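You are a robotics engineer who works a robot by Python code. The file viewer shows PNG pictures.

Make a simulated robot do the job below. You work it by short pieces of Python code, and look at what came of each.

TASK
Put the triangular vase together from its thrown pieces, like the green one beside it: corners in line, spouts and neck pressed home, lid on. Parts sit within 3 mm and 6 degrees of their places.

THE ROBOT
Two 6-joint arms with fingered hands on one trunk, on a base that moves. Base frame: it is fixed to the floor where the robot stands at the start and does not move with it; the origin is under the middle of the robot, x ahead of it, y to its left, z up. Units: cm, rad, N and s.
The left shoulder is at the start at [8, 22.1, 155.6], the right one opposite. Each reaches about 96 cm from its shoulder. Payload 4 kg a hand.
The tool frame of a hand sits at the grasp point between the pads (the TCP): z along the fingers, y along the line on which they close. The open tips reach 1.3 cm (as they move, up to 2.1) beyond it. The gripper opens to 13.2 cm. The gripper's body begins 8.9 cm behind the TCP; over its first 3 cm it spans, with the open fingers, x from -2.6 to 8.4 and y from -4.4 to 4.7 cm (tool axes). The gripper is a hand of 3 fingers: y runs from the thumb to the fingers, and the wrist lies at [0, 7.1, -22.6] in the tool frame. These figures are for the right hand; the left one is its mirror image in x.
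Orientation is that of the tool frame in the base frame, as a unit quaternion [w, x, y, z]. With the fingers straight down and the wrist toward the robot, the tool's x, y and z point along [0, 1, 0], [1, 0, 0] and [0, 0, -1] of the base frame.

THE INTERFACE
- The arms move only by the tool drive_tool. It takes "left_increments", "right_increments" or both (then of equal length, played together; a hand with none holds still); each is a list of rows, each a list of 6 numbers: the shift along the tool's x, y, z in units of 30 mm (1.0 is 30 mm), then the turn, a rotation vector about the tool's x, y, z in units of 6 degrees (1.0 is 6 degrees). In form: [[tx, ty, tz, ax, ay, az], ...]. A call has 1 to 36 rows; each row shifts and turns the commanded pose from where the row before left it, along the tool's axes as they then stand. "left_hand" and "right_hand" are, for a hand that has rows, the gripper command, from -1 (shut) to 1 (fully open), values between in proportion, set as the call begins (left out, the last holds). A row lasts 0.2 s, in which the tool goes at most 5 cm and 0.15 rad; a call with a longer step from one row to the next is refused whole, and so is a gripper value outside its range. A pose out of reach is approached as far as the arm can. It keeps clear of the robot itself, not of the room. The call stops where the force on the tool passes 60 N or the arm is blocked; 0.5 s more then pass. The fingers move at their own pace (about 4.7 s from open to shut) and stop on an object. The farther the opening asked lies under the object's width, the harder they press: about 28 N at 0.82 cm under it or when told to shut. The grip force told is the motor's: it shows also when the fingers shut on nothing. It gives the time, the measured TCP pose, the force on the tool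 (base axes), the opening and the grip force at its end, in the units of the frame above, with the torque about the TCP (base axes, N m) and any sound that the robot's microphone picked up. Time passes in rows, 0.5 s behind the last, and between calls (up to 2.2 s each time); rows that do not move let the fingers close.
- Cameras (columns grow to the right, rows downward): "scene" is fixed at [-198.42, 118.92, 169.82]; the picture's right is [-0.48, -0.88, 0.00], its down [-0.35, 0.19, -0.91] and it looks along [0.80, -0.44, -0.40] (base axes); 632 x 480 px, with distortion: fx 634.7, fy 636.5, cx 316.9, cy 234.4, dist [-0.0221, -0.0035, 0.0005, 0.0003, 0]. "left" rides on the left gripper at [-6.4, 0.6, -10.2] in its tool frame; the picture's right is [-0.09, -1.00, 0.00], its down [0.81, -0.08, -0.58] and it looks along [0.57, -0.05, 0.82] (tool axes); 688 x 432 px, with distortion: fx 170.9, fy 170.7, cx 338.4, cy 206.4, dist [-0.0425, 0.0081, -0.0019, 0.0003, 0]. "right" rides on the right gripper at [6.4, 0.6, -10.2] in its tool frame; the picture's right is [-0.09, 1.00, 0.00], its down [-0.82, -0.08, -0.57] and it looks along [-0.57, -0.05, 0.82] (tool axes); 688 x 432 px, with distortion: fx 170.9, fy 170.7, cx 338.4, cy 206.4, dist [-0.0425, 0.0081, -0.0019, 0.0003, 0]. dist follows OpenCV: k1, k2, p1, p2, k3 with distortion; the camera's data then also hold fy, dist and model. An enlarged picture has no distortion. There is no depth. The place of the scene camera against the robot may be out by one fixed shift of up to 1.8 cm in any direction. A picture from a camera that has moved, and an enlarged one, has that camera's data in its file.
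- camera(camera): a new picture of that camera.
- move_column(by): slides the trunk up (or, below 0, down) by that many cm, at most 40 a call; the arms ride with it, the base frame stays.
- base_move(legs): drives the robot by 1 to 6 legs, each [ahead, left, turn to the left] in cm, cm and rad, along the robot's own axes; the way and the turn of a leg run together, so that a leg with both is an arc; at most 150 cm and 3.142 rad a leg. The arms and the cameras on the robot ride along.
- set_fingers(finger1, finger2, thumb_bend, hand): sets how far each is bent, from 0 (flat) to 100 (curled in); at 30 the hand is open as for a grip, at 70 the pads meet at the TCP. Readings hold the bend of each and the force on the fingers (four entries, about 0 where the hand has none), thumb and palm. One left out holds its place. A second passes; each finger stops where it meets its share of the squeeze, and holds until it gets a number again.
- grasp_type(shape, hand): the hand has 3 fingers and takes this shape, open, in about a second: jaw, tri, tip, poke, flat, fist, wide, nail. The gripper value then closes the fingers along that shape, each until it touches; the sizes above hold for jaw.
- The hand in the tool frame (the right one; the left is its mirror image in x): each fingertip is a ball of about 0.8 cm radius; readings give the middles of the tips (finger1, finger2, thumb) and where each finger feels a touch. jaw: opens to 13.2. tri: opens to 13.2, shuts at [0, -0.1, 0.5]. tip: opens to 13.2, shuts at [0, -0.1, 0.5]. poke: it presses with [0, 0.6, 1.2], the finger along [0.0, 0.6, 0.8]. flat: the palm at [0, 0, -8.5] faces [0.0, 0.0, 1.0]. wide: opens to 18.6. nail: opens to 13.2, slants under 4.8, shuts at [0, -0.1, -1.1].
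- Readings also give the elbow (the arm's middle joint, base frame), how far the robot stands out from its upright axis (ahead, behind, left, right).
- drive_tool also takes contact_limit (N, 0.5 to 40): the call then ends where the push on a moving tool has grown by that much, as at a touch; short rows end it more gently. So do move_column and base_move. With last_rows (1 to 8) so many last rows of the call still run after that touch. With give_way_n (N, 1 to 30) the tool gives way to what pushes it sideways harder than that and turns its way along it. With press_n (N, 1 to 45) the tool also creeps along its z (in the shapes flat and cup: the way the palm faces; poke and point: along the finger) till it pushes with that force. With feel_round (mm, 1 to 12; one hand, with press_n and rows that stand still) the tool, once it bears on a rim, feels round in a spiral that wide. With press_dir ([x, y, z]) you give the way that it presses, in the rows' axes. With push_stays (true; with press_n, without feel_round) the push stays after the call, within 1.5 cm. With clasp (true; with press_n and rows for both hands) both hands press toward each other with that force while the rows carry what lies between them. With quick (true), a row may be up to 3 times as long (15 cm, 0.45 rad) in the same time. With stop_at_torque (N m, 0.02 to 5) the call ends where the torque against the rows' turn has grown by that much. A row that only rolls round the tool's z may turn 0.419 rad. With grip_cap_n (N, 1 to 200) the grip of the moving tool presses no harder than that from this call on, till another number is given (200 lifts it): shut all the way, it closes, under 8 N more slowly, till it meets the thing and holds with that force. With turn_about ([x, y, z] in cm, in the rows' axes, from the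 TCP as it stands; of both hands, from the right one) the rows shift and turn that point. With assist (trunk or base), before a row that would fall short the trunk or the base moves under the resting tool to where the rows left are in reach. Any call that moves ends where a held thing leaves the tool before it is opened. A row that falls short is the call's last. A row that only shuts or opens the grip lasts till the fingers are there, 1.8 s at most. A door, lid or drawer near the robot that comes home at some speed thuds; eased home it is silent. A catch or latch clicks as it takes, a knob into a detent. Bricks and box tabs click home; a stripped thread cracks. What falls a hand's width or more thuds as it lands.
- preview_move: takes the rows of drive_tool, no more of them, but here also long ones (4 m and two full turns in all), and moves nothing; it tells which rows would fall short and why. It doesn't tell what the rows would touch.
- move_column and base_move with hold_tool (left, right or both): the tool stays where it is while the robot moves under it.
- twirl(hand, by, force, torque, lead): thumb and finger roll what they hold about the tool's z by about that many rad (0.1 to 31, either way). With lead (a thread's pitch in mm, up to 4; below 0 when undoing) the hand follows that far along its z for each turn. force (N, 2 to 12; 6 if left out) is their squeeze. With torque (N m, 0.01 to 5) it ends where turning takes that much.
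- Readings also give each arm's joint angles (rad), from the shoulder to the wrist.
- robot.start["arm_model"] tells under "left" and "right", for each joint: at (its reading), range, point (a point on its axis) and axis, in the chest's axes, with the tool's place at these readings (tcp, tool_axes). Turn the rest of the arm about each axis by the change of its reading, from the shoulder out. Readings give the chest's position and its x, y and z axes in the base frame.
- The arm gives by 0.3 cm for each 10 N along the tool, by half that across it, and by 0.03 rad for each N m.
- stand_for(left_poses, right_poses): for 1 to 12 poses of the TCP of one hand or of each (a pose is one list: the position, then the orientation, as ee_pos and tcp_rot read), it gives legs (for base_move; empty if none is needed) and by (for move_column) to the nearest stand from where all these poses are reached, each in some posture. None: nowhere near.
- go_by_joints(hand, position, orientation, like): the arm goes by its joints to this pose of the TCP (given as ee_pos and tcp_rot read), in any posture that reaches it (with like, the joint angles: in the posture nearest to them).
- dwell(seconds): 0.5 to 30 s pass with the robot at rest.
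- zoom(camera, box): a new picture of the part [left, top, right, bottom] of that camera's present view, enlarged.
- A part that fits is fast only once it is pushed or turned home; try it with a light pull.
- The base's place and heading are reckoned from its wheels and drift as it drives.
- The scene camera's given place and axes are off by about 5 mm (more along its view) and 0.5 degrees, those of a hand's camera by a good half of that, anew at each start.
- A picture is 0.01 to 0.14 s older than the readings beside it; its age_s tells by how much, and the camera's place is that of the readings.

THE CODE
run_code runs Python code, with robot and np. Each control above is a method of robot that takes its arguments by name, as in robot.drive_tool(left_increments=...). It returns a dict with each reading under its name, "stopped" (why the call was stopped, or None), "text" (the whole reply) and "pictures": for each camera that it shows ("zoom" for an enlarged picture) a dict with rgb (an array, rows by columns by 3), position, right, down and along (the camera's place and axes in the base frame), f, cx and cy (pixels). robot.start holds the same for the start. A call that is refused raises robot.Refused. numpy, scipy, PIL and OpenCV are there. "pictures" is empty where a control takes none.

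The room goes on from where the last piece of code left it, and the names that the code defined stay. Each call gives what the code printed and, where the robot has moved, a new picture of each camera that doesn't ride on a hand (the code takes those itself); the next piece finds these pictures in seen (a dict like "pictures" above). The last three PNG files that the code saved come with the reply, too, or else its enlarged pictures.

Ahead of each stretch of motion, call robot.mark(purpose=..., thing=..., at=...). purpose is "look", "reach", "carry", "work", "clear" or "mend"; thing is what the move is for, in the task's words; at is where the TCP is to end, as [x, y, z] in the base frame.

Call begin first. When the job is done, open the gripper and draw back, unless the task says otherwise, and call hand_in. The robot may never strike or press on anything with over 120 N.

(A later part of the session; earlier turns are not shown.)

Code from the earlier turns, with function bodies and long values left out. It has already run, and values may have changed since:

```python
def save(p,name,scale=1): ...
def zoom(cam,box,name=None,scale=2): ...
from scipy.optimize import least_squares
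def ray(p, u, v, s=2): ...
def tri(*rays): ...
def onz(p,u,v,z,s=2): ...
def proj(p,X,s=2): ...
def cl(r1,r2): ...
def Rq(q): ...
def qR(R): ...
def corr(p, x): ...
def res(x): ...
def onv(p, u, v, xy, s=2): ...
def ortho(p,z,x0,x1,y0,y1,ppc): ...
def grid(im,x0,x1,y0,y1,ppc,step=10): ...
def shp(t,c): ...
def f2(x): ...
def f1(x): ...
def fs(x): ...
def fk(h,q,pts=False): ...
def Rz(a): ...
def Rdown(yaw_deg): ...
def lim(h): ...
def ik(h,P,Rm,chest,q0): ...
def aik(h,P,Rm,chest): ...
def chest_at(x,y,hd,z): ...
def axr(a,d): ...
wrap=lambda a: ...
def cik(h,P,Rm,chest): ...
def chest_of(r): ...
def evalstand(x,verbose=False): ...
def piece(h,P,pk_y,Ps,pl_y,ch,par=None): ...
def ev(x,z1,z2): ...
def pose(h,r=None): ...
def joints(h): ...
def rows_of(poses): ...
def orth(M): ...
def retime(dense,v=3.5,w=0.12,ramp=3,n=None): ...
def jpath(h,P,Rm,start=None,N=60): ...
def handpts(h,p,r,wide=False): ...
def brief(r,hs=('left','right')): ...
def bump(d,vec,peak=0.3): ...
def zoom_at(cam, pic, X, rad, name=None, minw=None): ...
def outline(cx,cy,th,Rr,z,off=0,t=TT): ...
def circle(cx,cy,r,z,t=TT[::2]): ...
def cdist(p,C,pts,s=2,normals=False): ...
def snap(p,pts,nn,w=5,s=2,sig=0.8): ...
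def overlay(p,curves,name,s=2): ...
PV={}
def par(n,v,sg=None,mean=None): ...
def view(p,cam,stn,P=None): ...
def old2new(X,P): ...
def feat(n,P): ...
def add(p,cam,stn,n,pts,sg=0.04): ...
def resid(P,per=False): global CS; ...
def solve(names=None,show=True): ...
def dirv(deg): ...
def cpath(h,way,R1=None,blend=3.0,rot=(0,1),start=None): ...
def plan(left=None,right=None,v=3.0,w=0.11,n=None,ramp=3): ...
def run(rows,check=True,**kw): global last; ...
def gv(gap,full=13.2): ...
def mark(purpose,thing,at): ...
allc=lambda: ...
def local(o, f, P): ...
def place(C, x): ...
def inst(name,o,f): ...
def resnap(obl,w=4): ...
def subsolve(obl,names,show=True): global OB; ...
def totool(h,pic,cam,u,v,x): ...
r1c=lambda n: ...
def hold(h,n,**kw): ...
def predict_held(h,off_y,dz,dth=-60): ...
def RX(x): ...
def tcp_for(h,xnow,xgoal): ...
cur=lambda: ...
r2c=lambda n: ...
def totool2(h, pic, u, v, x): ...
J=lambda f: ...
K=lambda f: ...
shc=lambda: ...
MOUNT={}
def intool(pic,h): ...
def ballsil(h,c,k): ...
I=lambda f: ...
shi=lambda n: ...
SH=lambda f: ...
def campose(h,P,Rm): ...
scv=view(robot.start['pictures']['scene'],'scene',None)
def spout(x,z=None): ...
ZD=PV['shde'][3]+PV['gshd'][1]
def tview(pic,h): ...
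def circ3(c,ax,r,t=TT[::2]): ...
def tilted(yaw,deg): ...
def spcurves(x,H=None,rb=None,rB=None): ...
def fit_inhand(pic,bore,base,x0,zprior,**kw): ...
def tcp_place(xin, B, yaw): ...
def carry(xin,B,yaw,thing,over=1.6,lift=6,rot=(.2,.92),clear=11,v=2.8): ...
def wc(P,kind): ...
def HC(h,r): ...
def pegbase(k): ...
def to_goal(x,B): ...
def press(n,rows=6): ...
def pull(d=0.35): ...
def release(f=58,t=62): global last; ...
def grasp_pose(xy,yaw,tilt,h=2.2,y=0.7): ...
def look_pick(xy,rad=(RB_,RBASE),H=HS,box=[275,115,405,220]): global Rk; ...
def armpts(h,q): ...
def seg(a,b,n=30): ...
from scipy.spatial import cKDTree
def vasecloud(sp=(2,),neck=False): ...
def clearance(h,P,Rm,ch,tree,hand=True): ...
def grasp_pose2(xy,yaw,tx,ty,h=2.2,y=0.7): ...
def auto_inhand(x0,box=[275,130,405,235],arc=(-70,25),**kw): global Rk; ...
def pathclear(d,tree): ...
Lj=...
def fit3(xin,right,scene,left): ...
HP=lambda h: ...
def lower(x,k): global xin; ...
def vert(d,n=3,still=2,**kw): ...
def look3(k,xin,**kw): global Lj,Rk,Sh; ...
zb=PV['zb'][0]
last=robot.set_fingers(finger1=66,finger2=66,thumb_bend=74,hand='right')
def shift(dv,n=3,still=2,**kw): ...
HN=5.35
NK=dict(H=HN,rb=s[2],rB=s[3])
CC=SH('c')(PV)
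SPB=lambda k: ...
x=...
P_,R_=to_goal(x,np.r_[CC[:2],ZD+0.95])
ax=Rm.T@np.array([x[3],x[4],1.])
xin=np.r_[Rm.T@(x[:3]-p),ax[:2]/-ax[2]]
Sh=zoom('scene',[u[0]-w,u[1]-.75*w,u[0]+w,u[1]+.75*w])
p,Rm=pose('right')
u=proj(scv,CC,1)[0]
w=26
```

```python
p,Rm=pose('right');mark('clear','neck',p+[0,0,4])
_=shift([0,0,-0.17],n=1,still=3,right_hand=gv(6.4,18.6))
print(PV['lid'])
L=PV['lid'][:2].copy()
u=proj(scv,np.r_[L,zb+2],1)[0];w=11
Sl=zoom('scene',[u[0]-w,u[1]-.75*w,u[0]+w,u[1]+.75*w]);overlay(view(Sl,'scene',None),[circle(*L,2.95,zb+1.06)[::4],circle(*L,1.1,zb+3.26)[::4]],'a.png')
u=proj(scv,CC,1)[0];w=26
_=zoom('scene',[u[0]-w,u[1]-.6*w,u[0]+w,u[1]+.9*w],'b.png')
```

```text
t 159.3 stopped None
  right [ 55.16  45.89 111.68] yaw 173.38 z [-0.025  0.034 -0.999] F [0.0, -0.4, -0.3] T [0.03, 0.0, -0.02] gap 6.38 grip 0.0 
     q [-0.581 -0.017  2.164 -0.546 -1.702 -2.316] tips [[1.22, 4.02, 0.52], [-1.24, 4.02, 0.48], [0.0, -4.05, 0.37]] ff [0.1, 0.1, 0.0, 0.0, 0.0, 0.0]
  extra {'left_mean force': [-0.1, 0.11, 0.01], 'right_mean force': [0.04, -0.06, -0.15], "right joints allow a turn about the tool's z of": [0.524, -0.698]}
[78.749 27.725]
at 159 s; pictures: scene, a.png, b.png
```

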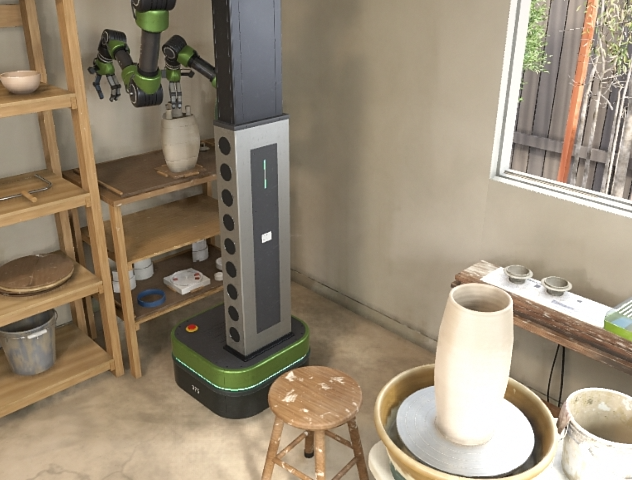

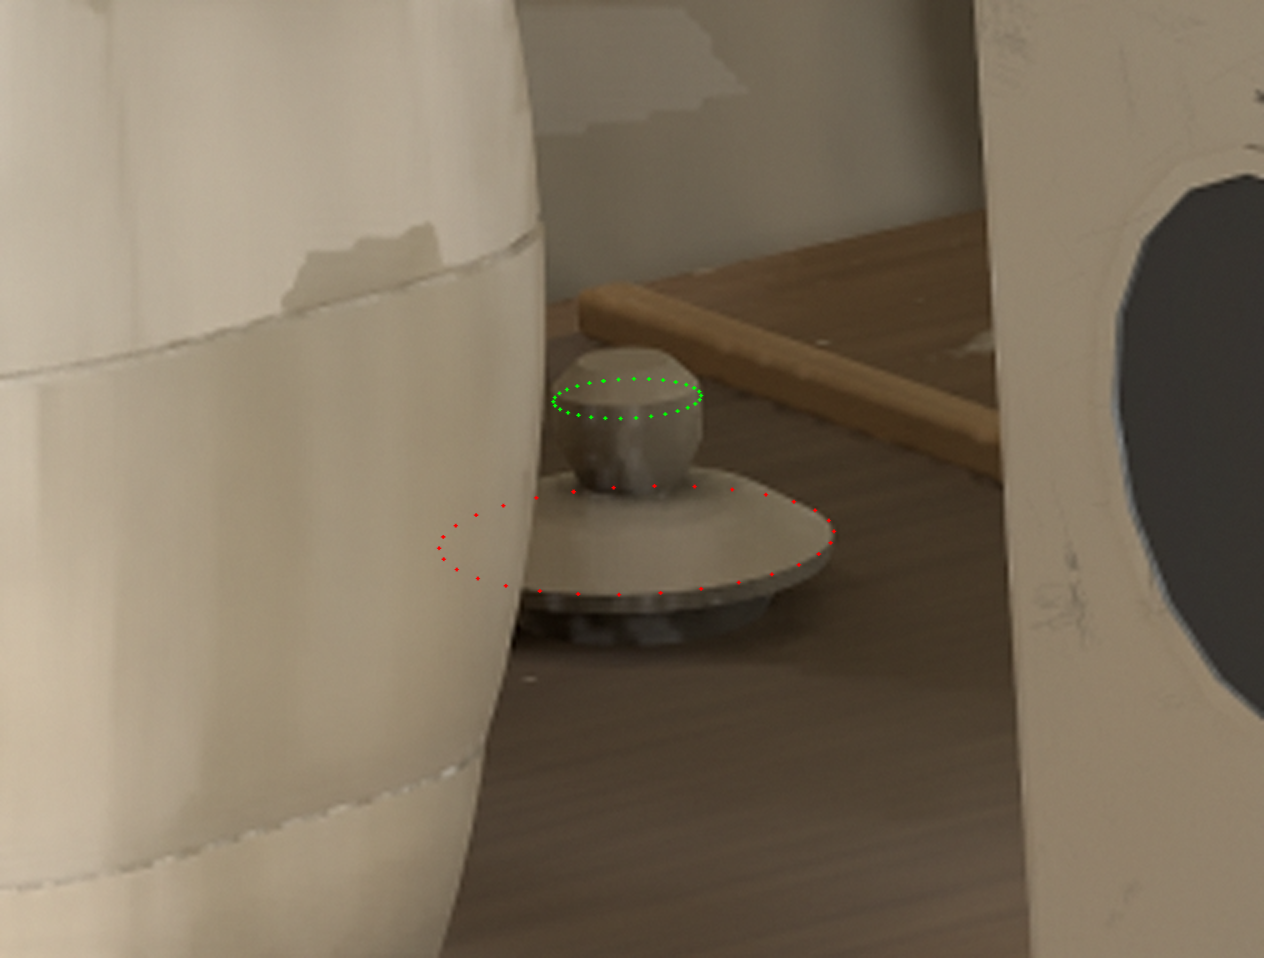

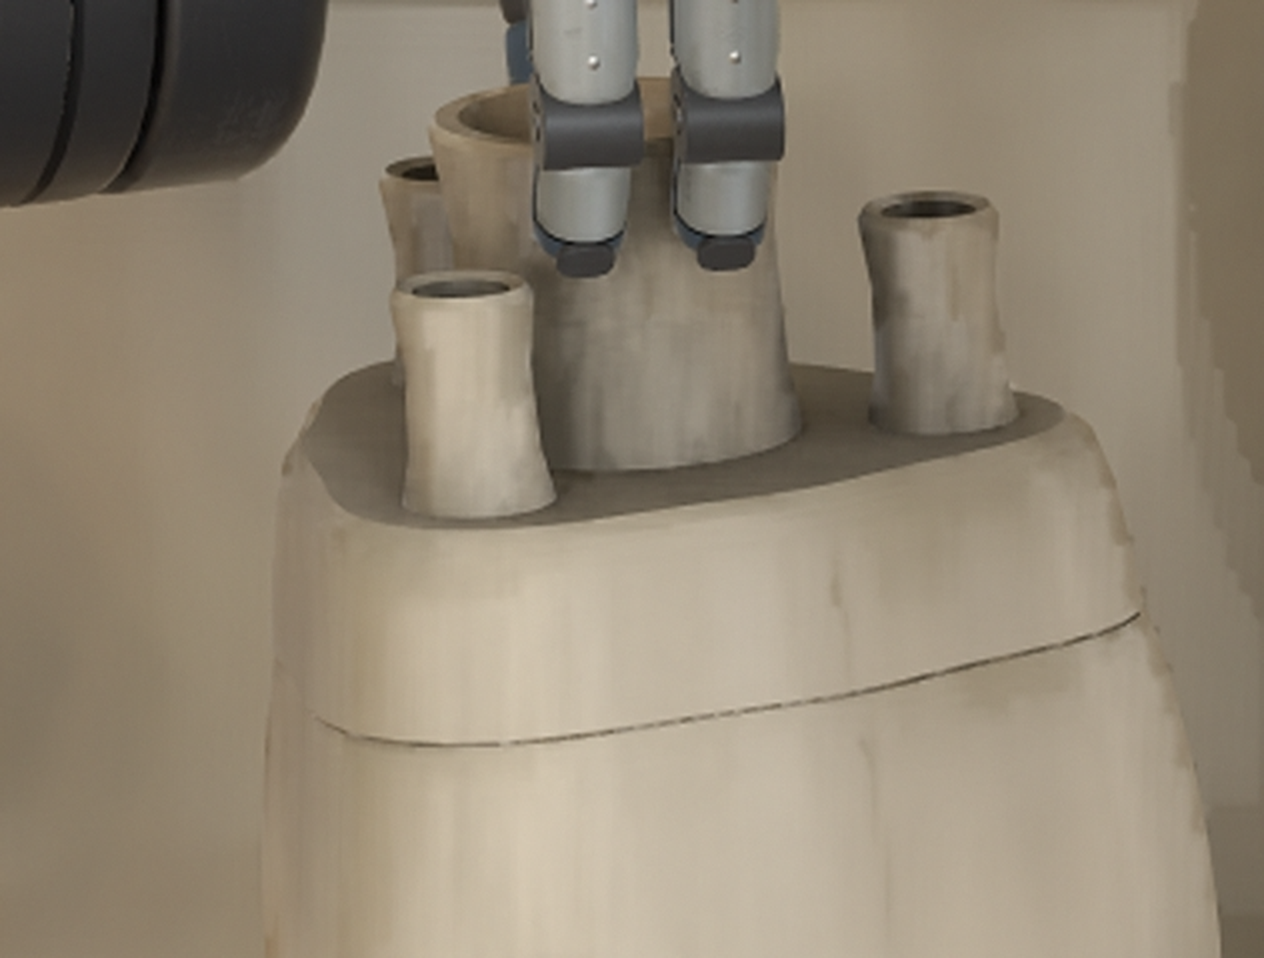

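```python
ch=chest_of(last);T2=vasecloud(sp=(0,1,2),neck=True)
TG=cKDTree(np.vstack([circle(89.5,8.2,9,z)[::3] for z in np.arange(84,117,2)]))
for yaw in (155,160,165,170):
    Pl,Rl=grasp_pose2(L,yaw,4.5,0,h=3.15,y=0.6);print(yaw,Pl,clearance('right',Pl,Rl,ch,T2),clearance('right',Pl,Rl,ch,TG)[0],cik('right',Pl,Rl,ch)[0])
Pl,Rl=grasp_pose2(L,168,4.5,0,h=3.15,y=0.6);p,Rm=pose('right')
d=cpath('right',[p+[0,0,5.2],np.r_[Pl[:2]+[-2,1.5],p[2]+1.5],Pl+[0,0,8],Pl+[0,0,3.4]],Rl,blend=[2.5,10,3],rot=(.12,.85))
tips=np.array([[1.2,4.0,.5],[-1.2,4.0,.5],[0,-4.05,.4]])
print(min(T2.query(tips@R.T+P)[0].min() for P,R in d),pathclear(d,T2),pathclear(d,TG))
rows=plan(right=d,v=3.0,w=.09);print(robot.preview_move(**rows)['text'])
print(np.round(np.array(rows['right_increments'])[:4]*3,2))
```

```text
155 [79.326 27.455 86.985] (np.float64(10.931131999858971), np.float64(0.5898489711003071)) 7.1524979404412985 [ 0.1    0.357  0.94  -0.491 -0.845 -2.246]
160 [79.348 27.507 86.985] (np.float64(11.097667602685933), np.float64(0.6027029679168828)) 6.598098044394586 [ 0.107  0.349  0.953 -0.44  -0.808 -2.359]
165 [79.364 27.56  86.985] (np.float64(11.286227357722494), np.float64(0.5232299368502371)) 6.086442407073665 [ 0.114  0.342  0.964 -0.38  -0.775 -2.479]
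170 [79.376 27.614 86.985] (np.float64(11.49346198387708), np.float64(0.3966069376678143)) 5.630397811074023 [ 0.122  0.336  0.972 -0.313 -0.747 -2.605]
0.9133414816151354 6.86 5.79
right 21 rows; min margin 0.20 max joint step 0.10
every row is in reach
right fingertips at the last pose, as now bent (base frame): [[75.2, 27.3, 90.2], [75.7, 29.7, 90.2], [83.3, 26.8, 89.7]]
[[-0.02  0.02 -0.73  0.    0.    0.  ]
 [-0.05  0.04 -1.46  0.    0.    0.  ]
 [ 0.16 -0.32 -2.12  0.    0.    0.  ]
 [ 1.37 -2.34 -0.6  -0.04  0.02  0.07]]
at 159 s; pictures: scene
```

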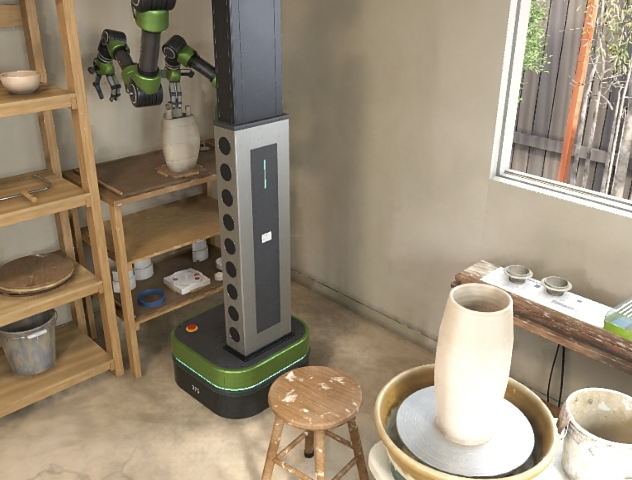

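```python
mark('reach','lid',Pl)
run(rows,check=False)
p,Rm=pose('right')
Rk=zoom('right',[255,105,425,240]);q=view(Rk,'right',None)
overlay(q,[circle(*L,2.95,zb+1.06)[::3],circle(*L,1.1,zb+3.42)[::3],circle(*L,.66,zb+3.86)[::4]],'a.png')
```

```text
t 164.1 stopped None
  right [79.44 27.69 90.38] yaw 167.90 z [-0.079  0.018 -0.997] F [0.2, 0.6, -0.2] T [-0.01, 0.01, 0.0] gap 6.37 grip 0.0 
     q [ 0.12   0.286  1.155 -0.297 -0.883 -2.611] tips [[1.22, 4.02, 0.52], [-1.24, 4.02, 0.48], [0.0, -4.05, 0.37]] ff [0.0, 0.0, 0.1, 0.1, 0.1, 0.0]
  extra {"right joints allow a turn about the tool's z of": [1.571, -0.175]}
at 164 s; pictures: scene, a.png
```

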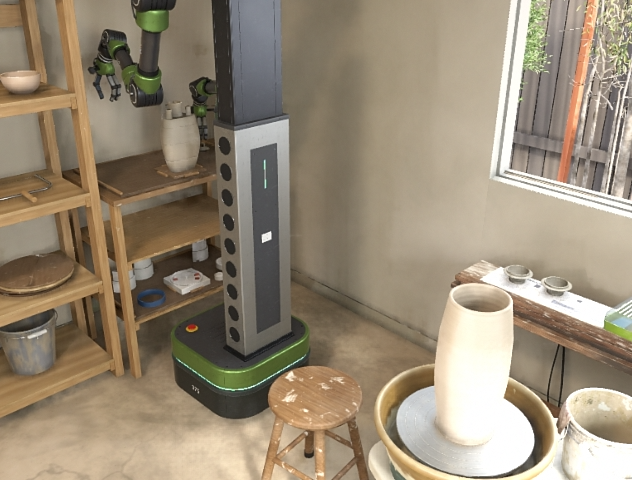

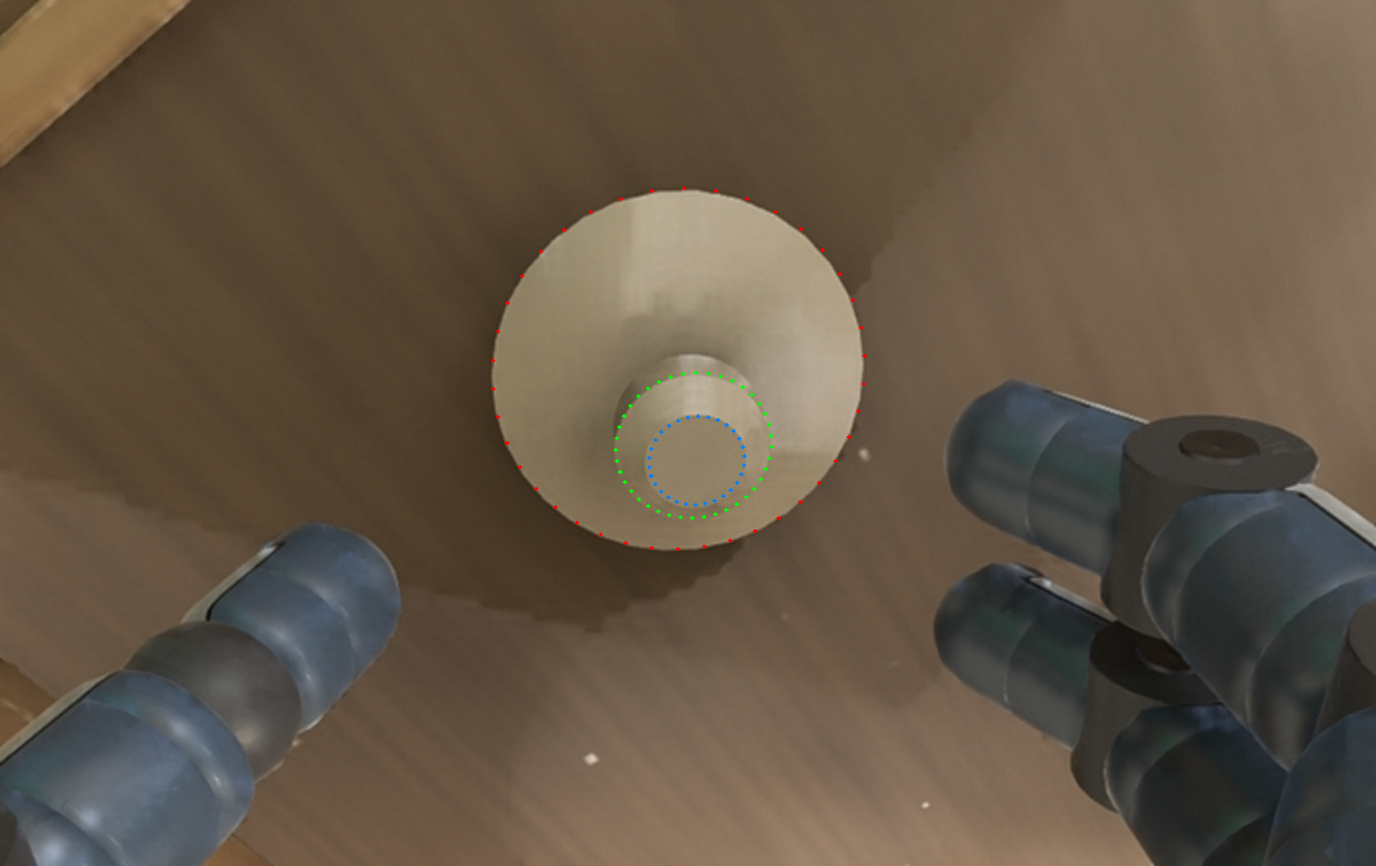

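```python
cor=p+Rm@MOUNT['right']['position']-Rk['position'];print(cor)
Pl,Rl=grasp_pose2(L+cor[:2],168,4.5,0,h=3.15+cor[2],y=0.6);print(Pl-p)
mark('reach','lid',Pl)
run(plan(right=cpath('right',[Pl+[0,0,2.2],Pl],Rl,blend=.6),v=1.0,ramp=2),contact_limit=4,right_hand=gv(4.2,18.6))
p,Rm=pose('right')
Rk=zoom('right',[255,105,425,240]);q=view(Rk,'right',None)
overlay(q,[circle(*L,2.95,zb+1.06)[::3],circle(*L,1.1,zb+3.42)[::3],circle(*L,.68,zb+3.86)[::4]],'a.png')
cor=p+Rm@MOUNT['right']['position']-Rk['position'];print(cor,Rm.T@(np.r_[L,zb+3.1]+cor-p))
u=proj(scv,np.r_[L,zb+3],1)[0];w=11
Sl=zoom('scene',[u[0]-w,u[1]-.75*w,u[0]+w,u[1]+.75*w],'b.png')
```

```text
[ 0.014 -0.019 -0.024]
[-0.054 -0.116 -3.418]
right 6 rows; min margin 0.40 max joint step 0.04
t 166.1 stopped None
  right [79.43 27.59 87.03] yaw 168.31 z [-0.072  0.016 -0.997] F [-0.1, -0.3, -0.5] T [0.02, 0.0, 0.02] gap 4.17 grip 0.1 
     q [ 0.122  0.316  1.009 -0.333 -0.766 -2.569] tips [[1.2, 2.84, 0.51], [-1.23, 2.92, 0.46], [0.01, -2.96, 0.39]] ff [0.0, 0.0, 0.0, 0.0, 0.1, 0.1]
  extra {"right joints allow a turn about the tool's z of": [1.222, -0.175]}
[ 0.058 -0.008  0.02 ] [0.002 0.596 0.571]
at 166 s; pictures: scene, a.png, b.png
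```

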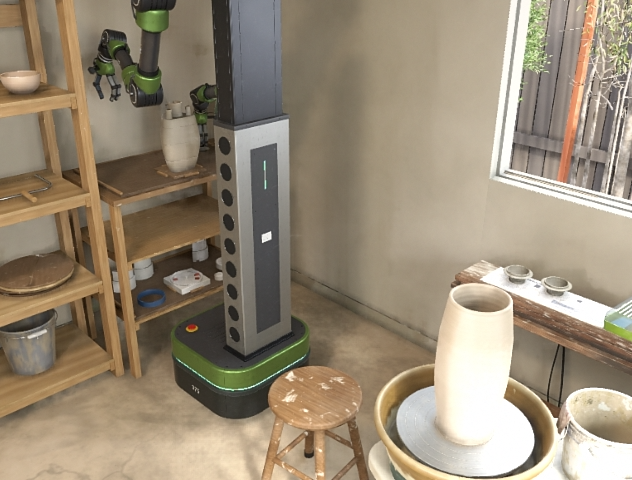

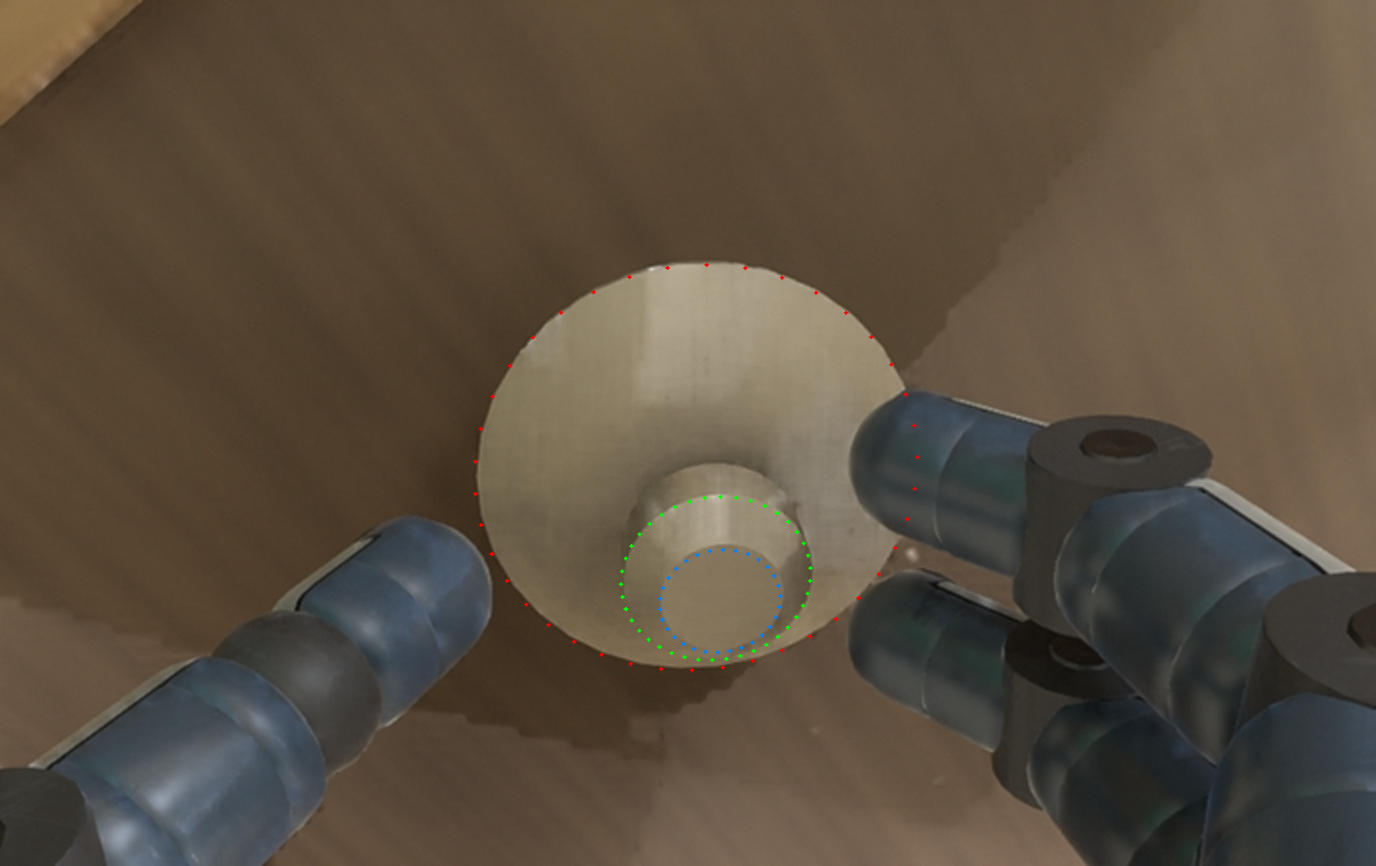

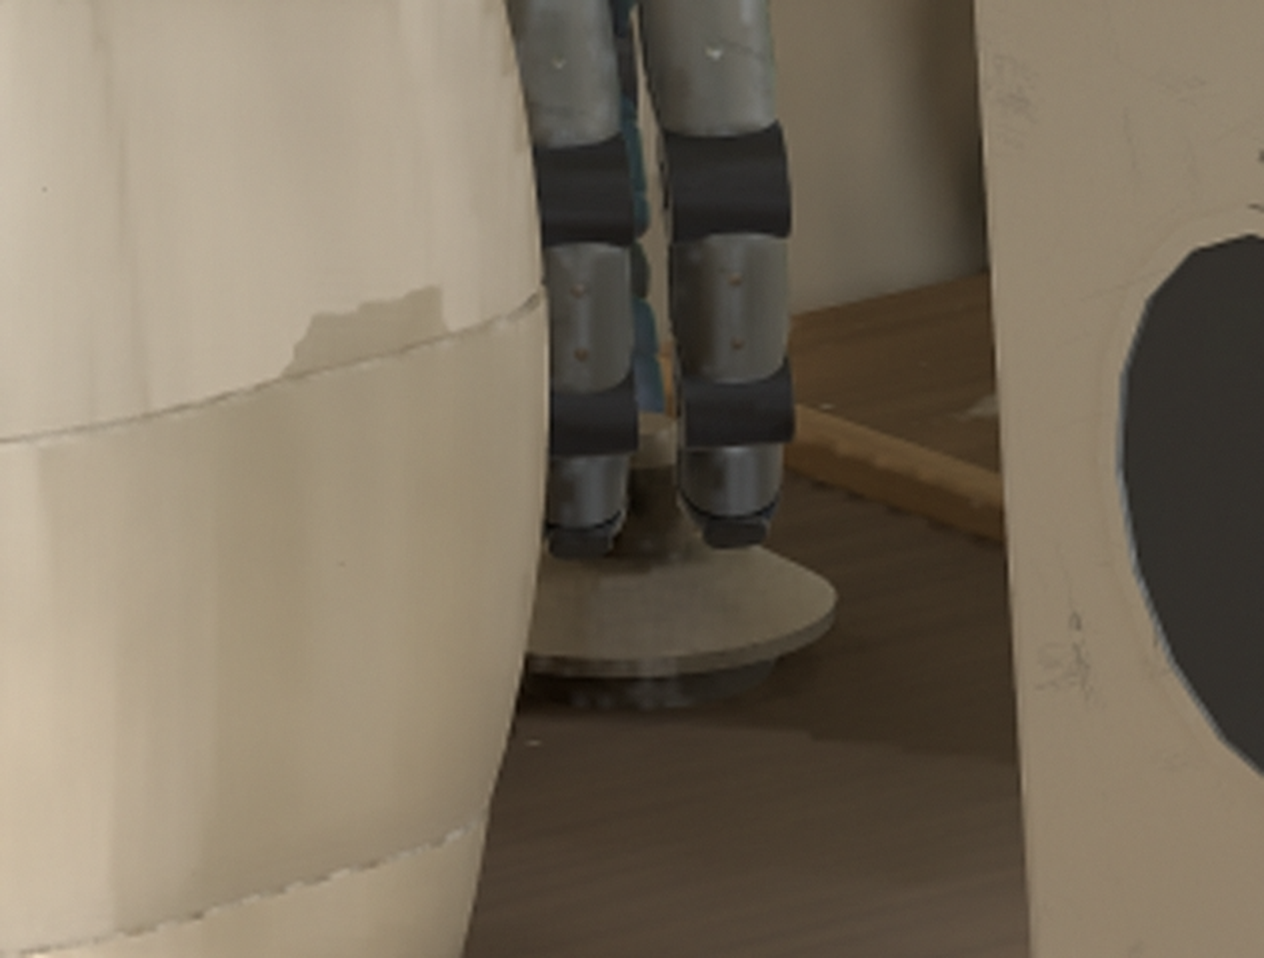

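```python
last=robot.set_fingers(finger1=65,finger2=65,thumb_bend=73,hand='right');brief(last,['right'])
p,Rm=pose('right');ax=Rm.T@[0,0,1.]
Rk=zoom('right',[255,105,425,240]);qt=tview(Rk,'right');cor=p+Rm@MOUNT['right']['position']-Rk['position']
x0=np.r_[Rm.T@(np.r_[L,zb+1.06]+cor-p),ax[:2]/-ax[2]];print(x0,np.degrees(x0[3:]))
LK=dict(H=2.8,rb=.69,rB=2.95)
overlay(qt,[c[::3] for c in spcurves(x0,**LK)[:2]],'a.png')
Sl=zoom('scene',[u[0]-w,u[1]-.75*w,u[0]+w,u[1]+.75*w],'b.png')
```

```text
t 167.4 stopped None
  right [79.37 27.52 87.08] yaw 168.31 z [-0.072  0.016 -0.997] F [0.2, 1.1, 2.1] T [0.01, 0.07, -0.05] gap 1.52 grip 18.2 
     q [ 0.122  0.316  1.011 -0.332 -0.766 -2.569] tips [[1.18, 2.12, 0.63], [-1.14, 2.12, 0.59], [-0.04, -0.71, 0.31]] ff [8.7, 8.9, 0.0, 0.0, 17.9, 0.1]
  extra {'left_mean force': [0.07, -0.17, -0.01], 'right_mean force': [0.04, 0.06, 0.62], 'right_touch': [[0.79, 1.7, 0.55], [-0.83, 1.79, 0.65], [0.03, -0.09, 0.44]]}
[ 0.041  0.564  2.685 -0.001  0.074] [-0.054  4.249]
at 167 s; pictures: scene, a.png, b.png
```

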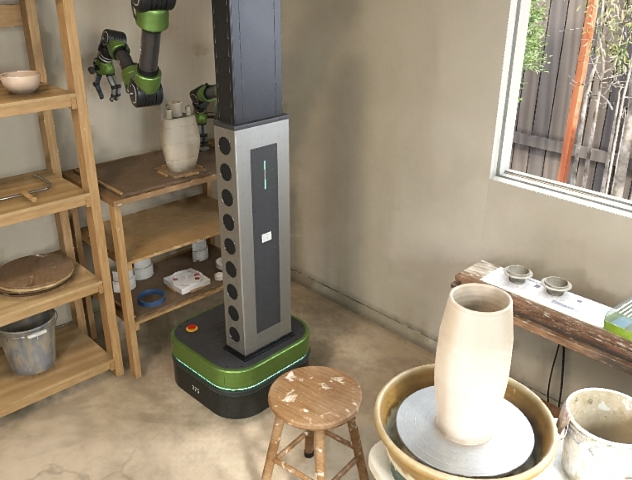

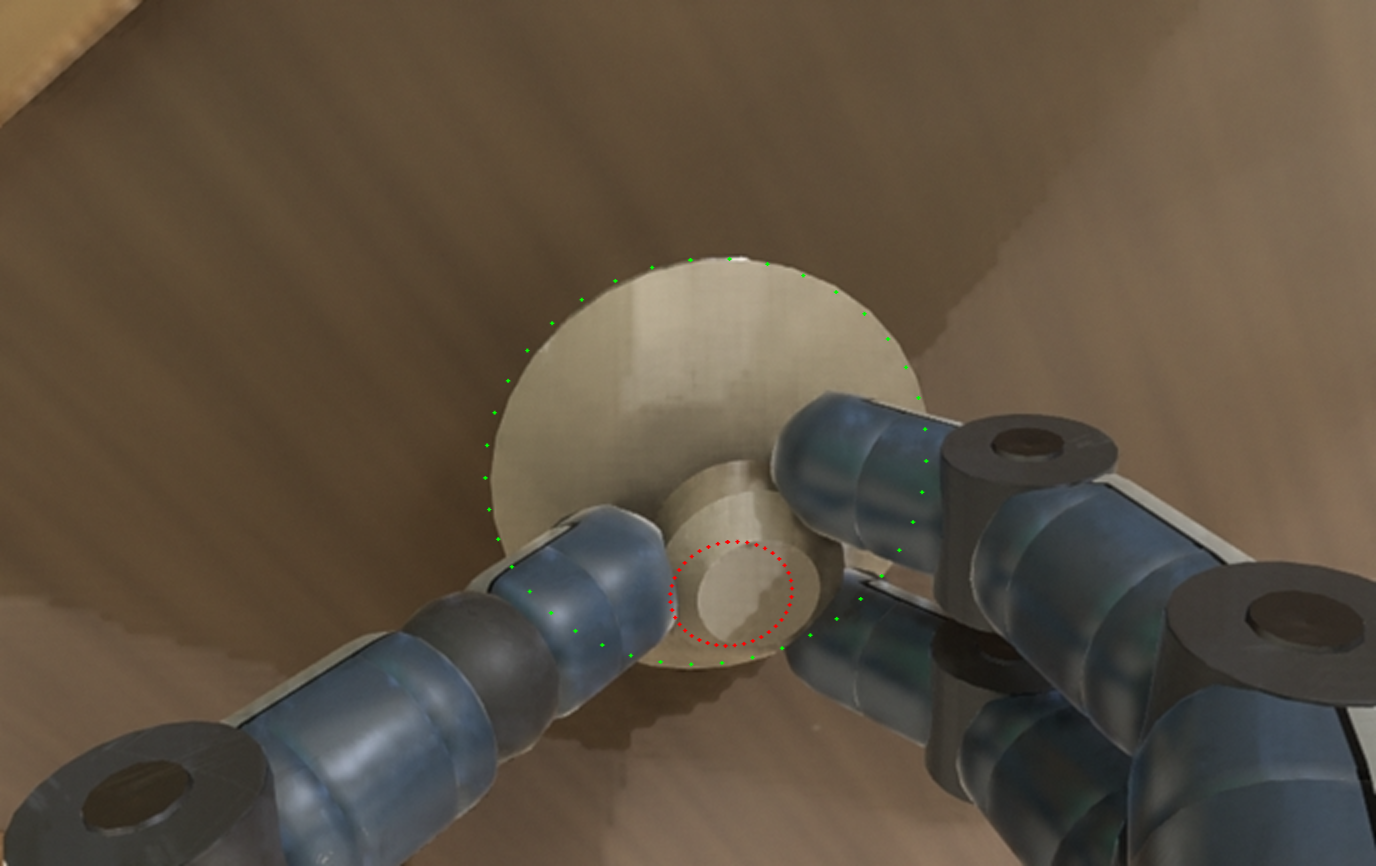

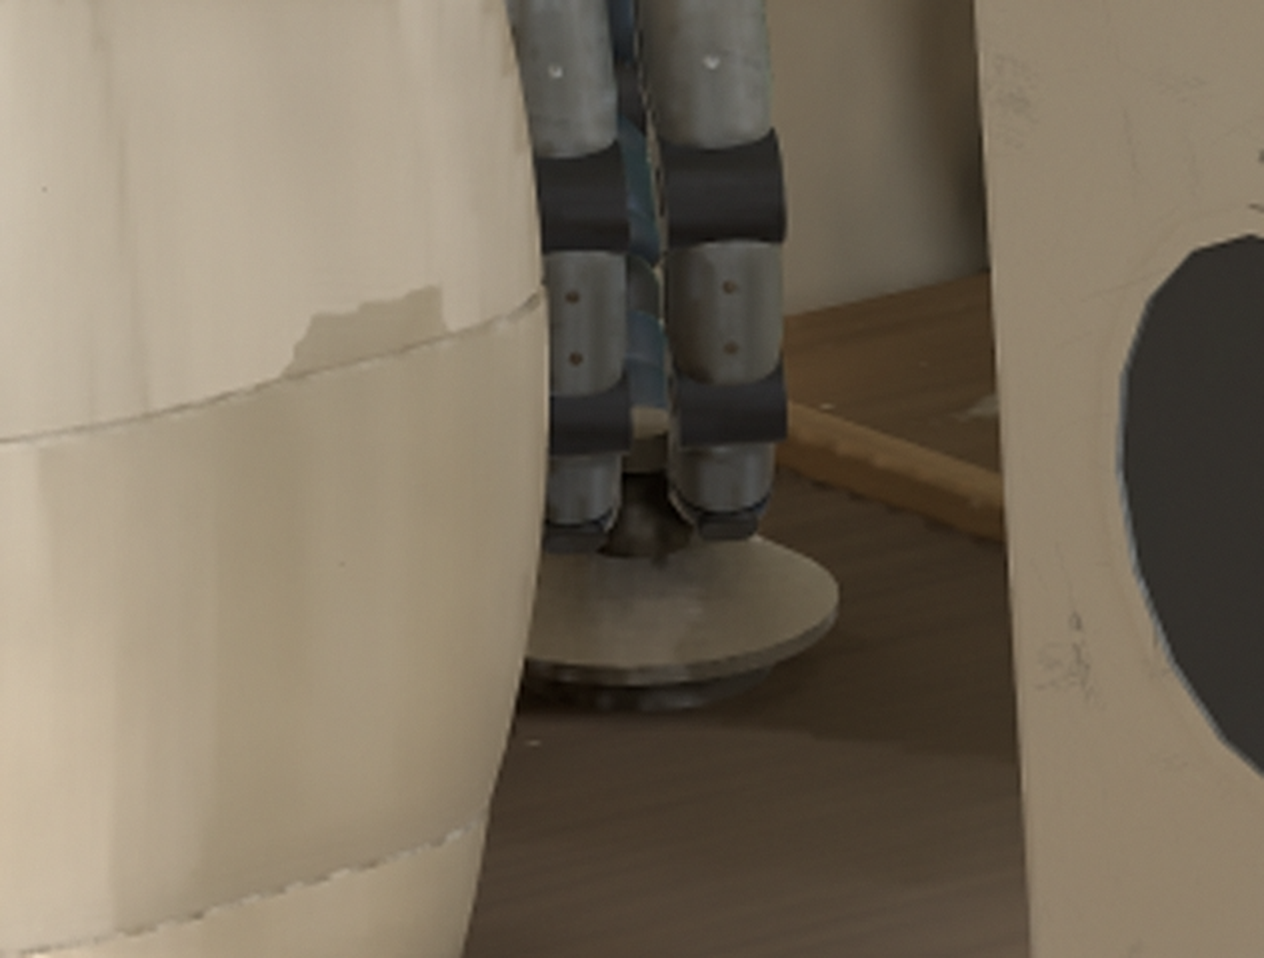

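```python
top=[(698,600),(706,572),(735,549),(765,543),(800,555),(819,587),(808,622),(775,644),(745,647),(712,632)]
rim=[(491,480),(500,420),(535,355),(600,296),(665,267),(730,257),(800,272),(860,307),(905,360),(500,540)]
xin=fit_inhand(Rk,top,rim,x0,x0[2]-.18,**LK)
overlay(qt,[c[::3] for c in spcurves(xin,**LK)[:2]],'a.png')
ch=chest_of(last)
ZL=ZD+HN+0.26   # height of the lid's upper rim edge when seated
for yaw in (168,175,182,190,197):
    P_,R_=tcp_place(xin,np.r_[CC[:2],ZL+1.7],yaw);print(yaw,P_,cik('right',P_,R_,ch),cik('right',P_+[0,0,2],R_,ch)[1])
```

```text
in hand [0.05  0.666 2.491 0.024 0.148] tilt deg [1.356 8.495] res 7.7845072510180255
168 [ 55.907  45.864 116.603] (array([-0.518,  0.153,  2.138, -0.523, -1.958, -2.391]), np.float64(0.04955597713357407)) -0.0022754491789527265
175 [ 55.912  45.99  116.603] (array([-0.515,  0.146,  2.148, -0.472, -1.915, -2.481]), np.float64(0.09215108936825311)) 0.03850077761518045
182 [ 55.903  46.115 116.603] (array([-0.511,  0.139,  2.157, -0.417, -1.876, -2.572]), np.float64(0.13068627915927156)) 0.07526662337932577
190 [ 55.873  46.256 116.603] (array([-0.505,  0.132,  2.167, -0.35 , -1.838, -2.678]), np.float64(0.16915161583384064)) 0.11183907560721251
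197 [ 55.831  46.374 116.603] (array([-0.499,  0.126,  2.174, -0.288, -1.81 , -2.772]), np.float64(0.19741566624219042)) 0.13862141731562927
at 167 s; pictures: a.png
```

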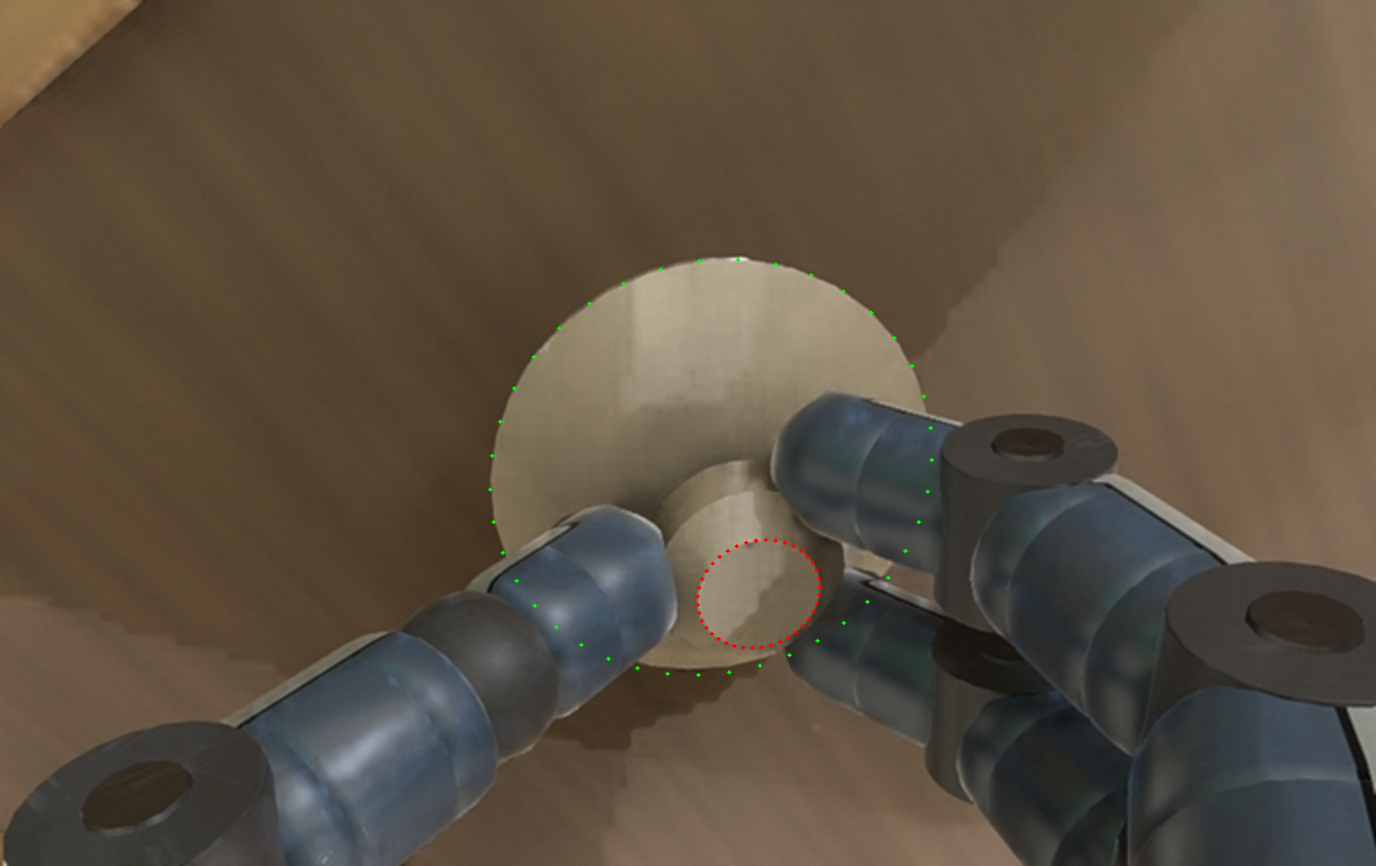

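```python
def lidcurves(x):
    ax=np.array([x[3],x[4],-1.]);ax/=np.linalg.norm(ax)
    return circ3(x[:3]+2.76*ax,ax,.69),circ3(x[:3],ax,2.93),circ3(x[:3]-.26*ax,ax,2.93)
T_=np.array(top,float);A_=np.array([(491,480),(500,540),(650,665),(700,668),(750,662),(780,651),(888,570)],float);B_=np.array([(600,296),(665,267),(730,257),(800,272),(860,307)],float)
s=least_squares(lambda x:np.r_[[*cdist(qt,lidcurves(x)[0],T_),*cdist(qt,lidcurves(x)[1],A_),*cdist(qt,lidcurves(x)[2],B_)]],xin);xin=s.x;print(xin,np.degrees(xin[3:]),np.abs(s.fun).max())
P_,R_=tcp_place(xin,np.r_[CC[:2]+[.1,0],ZL+1.9],195);p,Rm=pose('right')
top_=P_[2]+1.4
d=cpath('right',[p+[0,0,13],[67,36.8,top_],np.r_[P_[:2],top_],P_],R_,blend=[6,6,1.5],rot=(.15,.85))
pc=min(T2.query(lidcurves(xin)[2][::4]@R.T+P)[0].min() for P,R in d)
print('arm clear',pathclear(d,T2),pathclear(d,TG),'part clear',pc, 'J7',min(cik('right',*a,ch)[0][-1] for a in d[::4]))
rows=plan(right=d,v=2.6,w=.09,ramp=4);print(robot.preview_move(**rows)['text'])
```

```text
[ 0.007  0.66   2.591 -0.003  0.154] [-0.145  8.815] 0.023948221747765043
arm clear 11.45 5.73 part clear 1.8514898092639867 J7 -2.9286317635421706
right 24 rows; min margin 0.07 max joint step 0.09
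every row is in reach
right fingertips at the last pose, as now bent (base frame): [[54.3, 44.6, 116.6], [53.6, 47.0, 116.6], [56.7, 46.5, 116.4]]
at 167 s; pictures: scene
```

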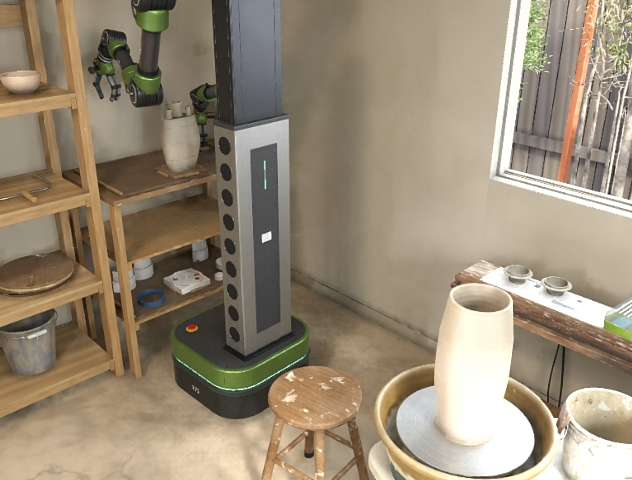

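```python
P_,R_=tcp_place(xin,np.r_[CC[:2]+[.1,0],ZL+1.9],193);top_=P_[2]+1.4
d=cpath('right',[p+[0,0,13],[67,36.8,top_],np.r_[P_[:2],top_],P_],R_,blend=[6,6,1.5],rot=(.4,.96))
print('J7',min(cik('right',*a,ch)[0][-1] for a in d[::4]))
rows=plan(right=d,v=2.6,w=.09,ramp=4)
mark('carry','lid',P_)
run(rows)
def looklid(xin):
    global Rk,Sh,Lj
    p,Rm=pose('right');cs=[(c@Rm.T+p)[::3] for c in lidcurves(xin)[:2]]+[circle(*CC[:2],NK['rb'],ZD+HN)[::4]]
    Rk=zoom('right',[225,60,465,270]);overlay(view(Rk,'right',None),cs,'a.png')
    w=20;u=proj(scv,CC+[0,0,4.5],1)[0];Sh=zoom('scene',[u[0]-w,u[1]-.75*w,u[0]+w,u[1]+.75*w]);overlay(view(Sh,'scene',None),cs,'b.png')
    Lj=zoom('left',[65,200,235,325]);overlay(view(Lj,'left','n32'),cs,'c.png')
looklid(xin)
```

```text
J7 -2.814301607331853
right 24 rows; min margin 0.15 max joint step 0.09
t 172.7 stopped None
  right [ 56.05  46.27 116.86] yaw 192.81 z [-0.15  -0.028 -0.988] F [-0.1, 0.0, -0.4] T [0.01, 0.02, -0.04] gap 1.52 grip 18.0 
     q [-0.485  0.122  2.194 -0.293 -1.831 -2.71 ] tips [[1.14, 2.08, 0.7], [-1.19, 2.22, 0.74], [0.02, -0.59, 0.23]] ff [8.4, 9.6, 0.0, 0.0, 18.1, 0.1]
  extra {'right_touch': [[0.82, 1.77, 0.61], [-0.79, 1.81, 0.62], [-0.01, -0.13, 0.45]], "right joints allow a turn about the tool's z of": [0.349, -0.349]}
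at 173 s; pictures: scene, a.png, b.png, c.png
```

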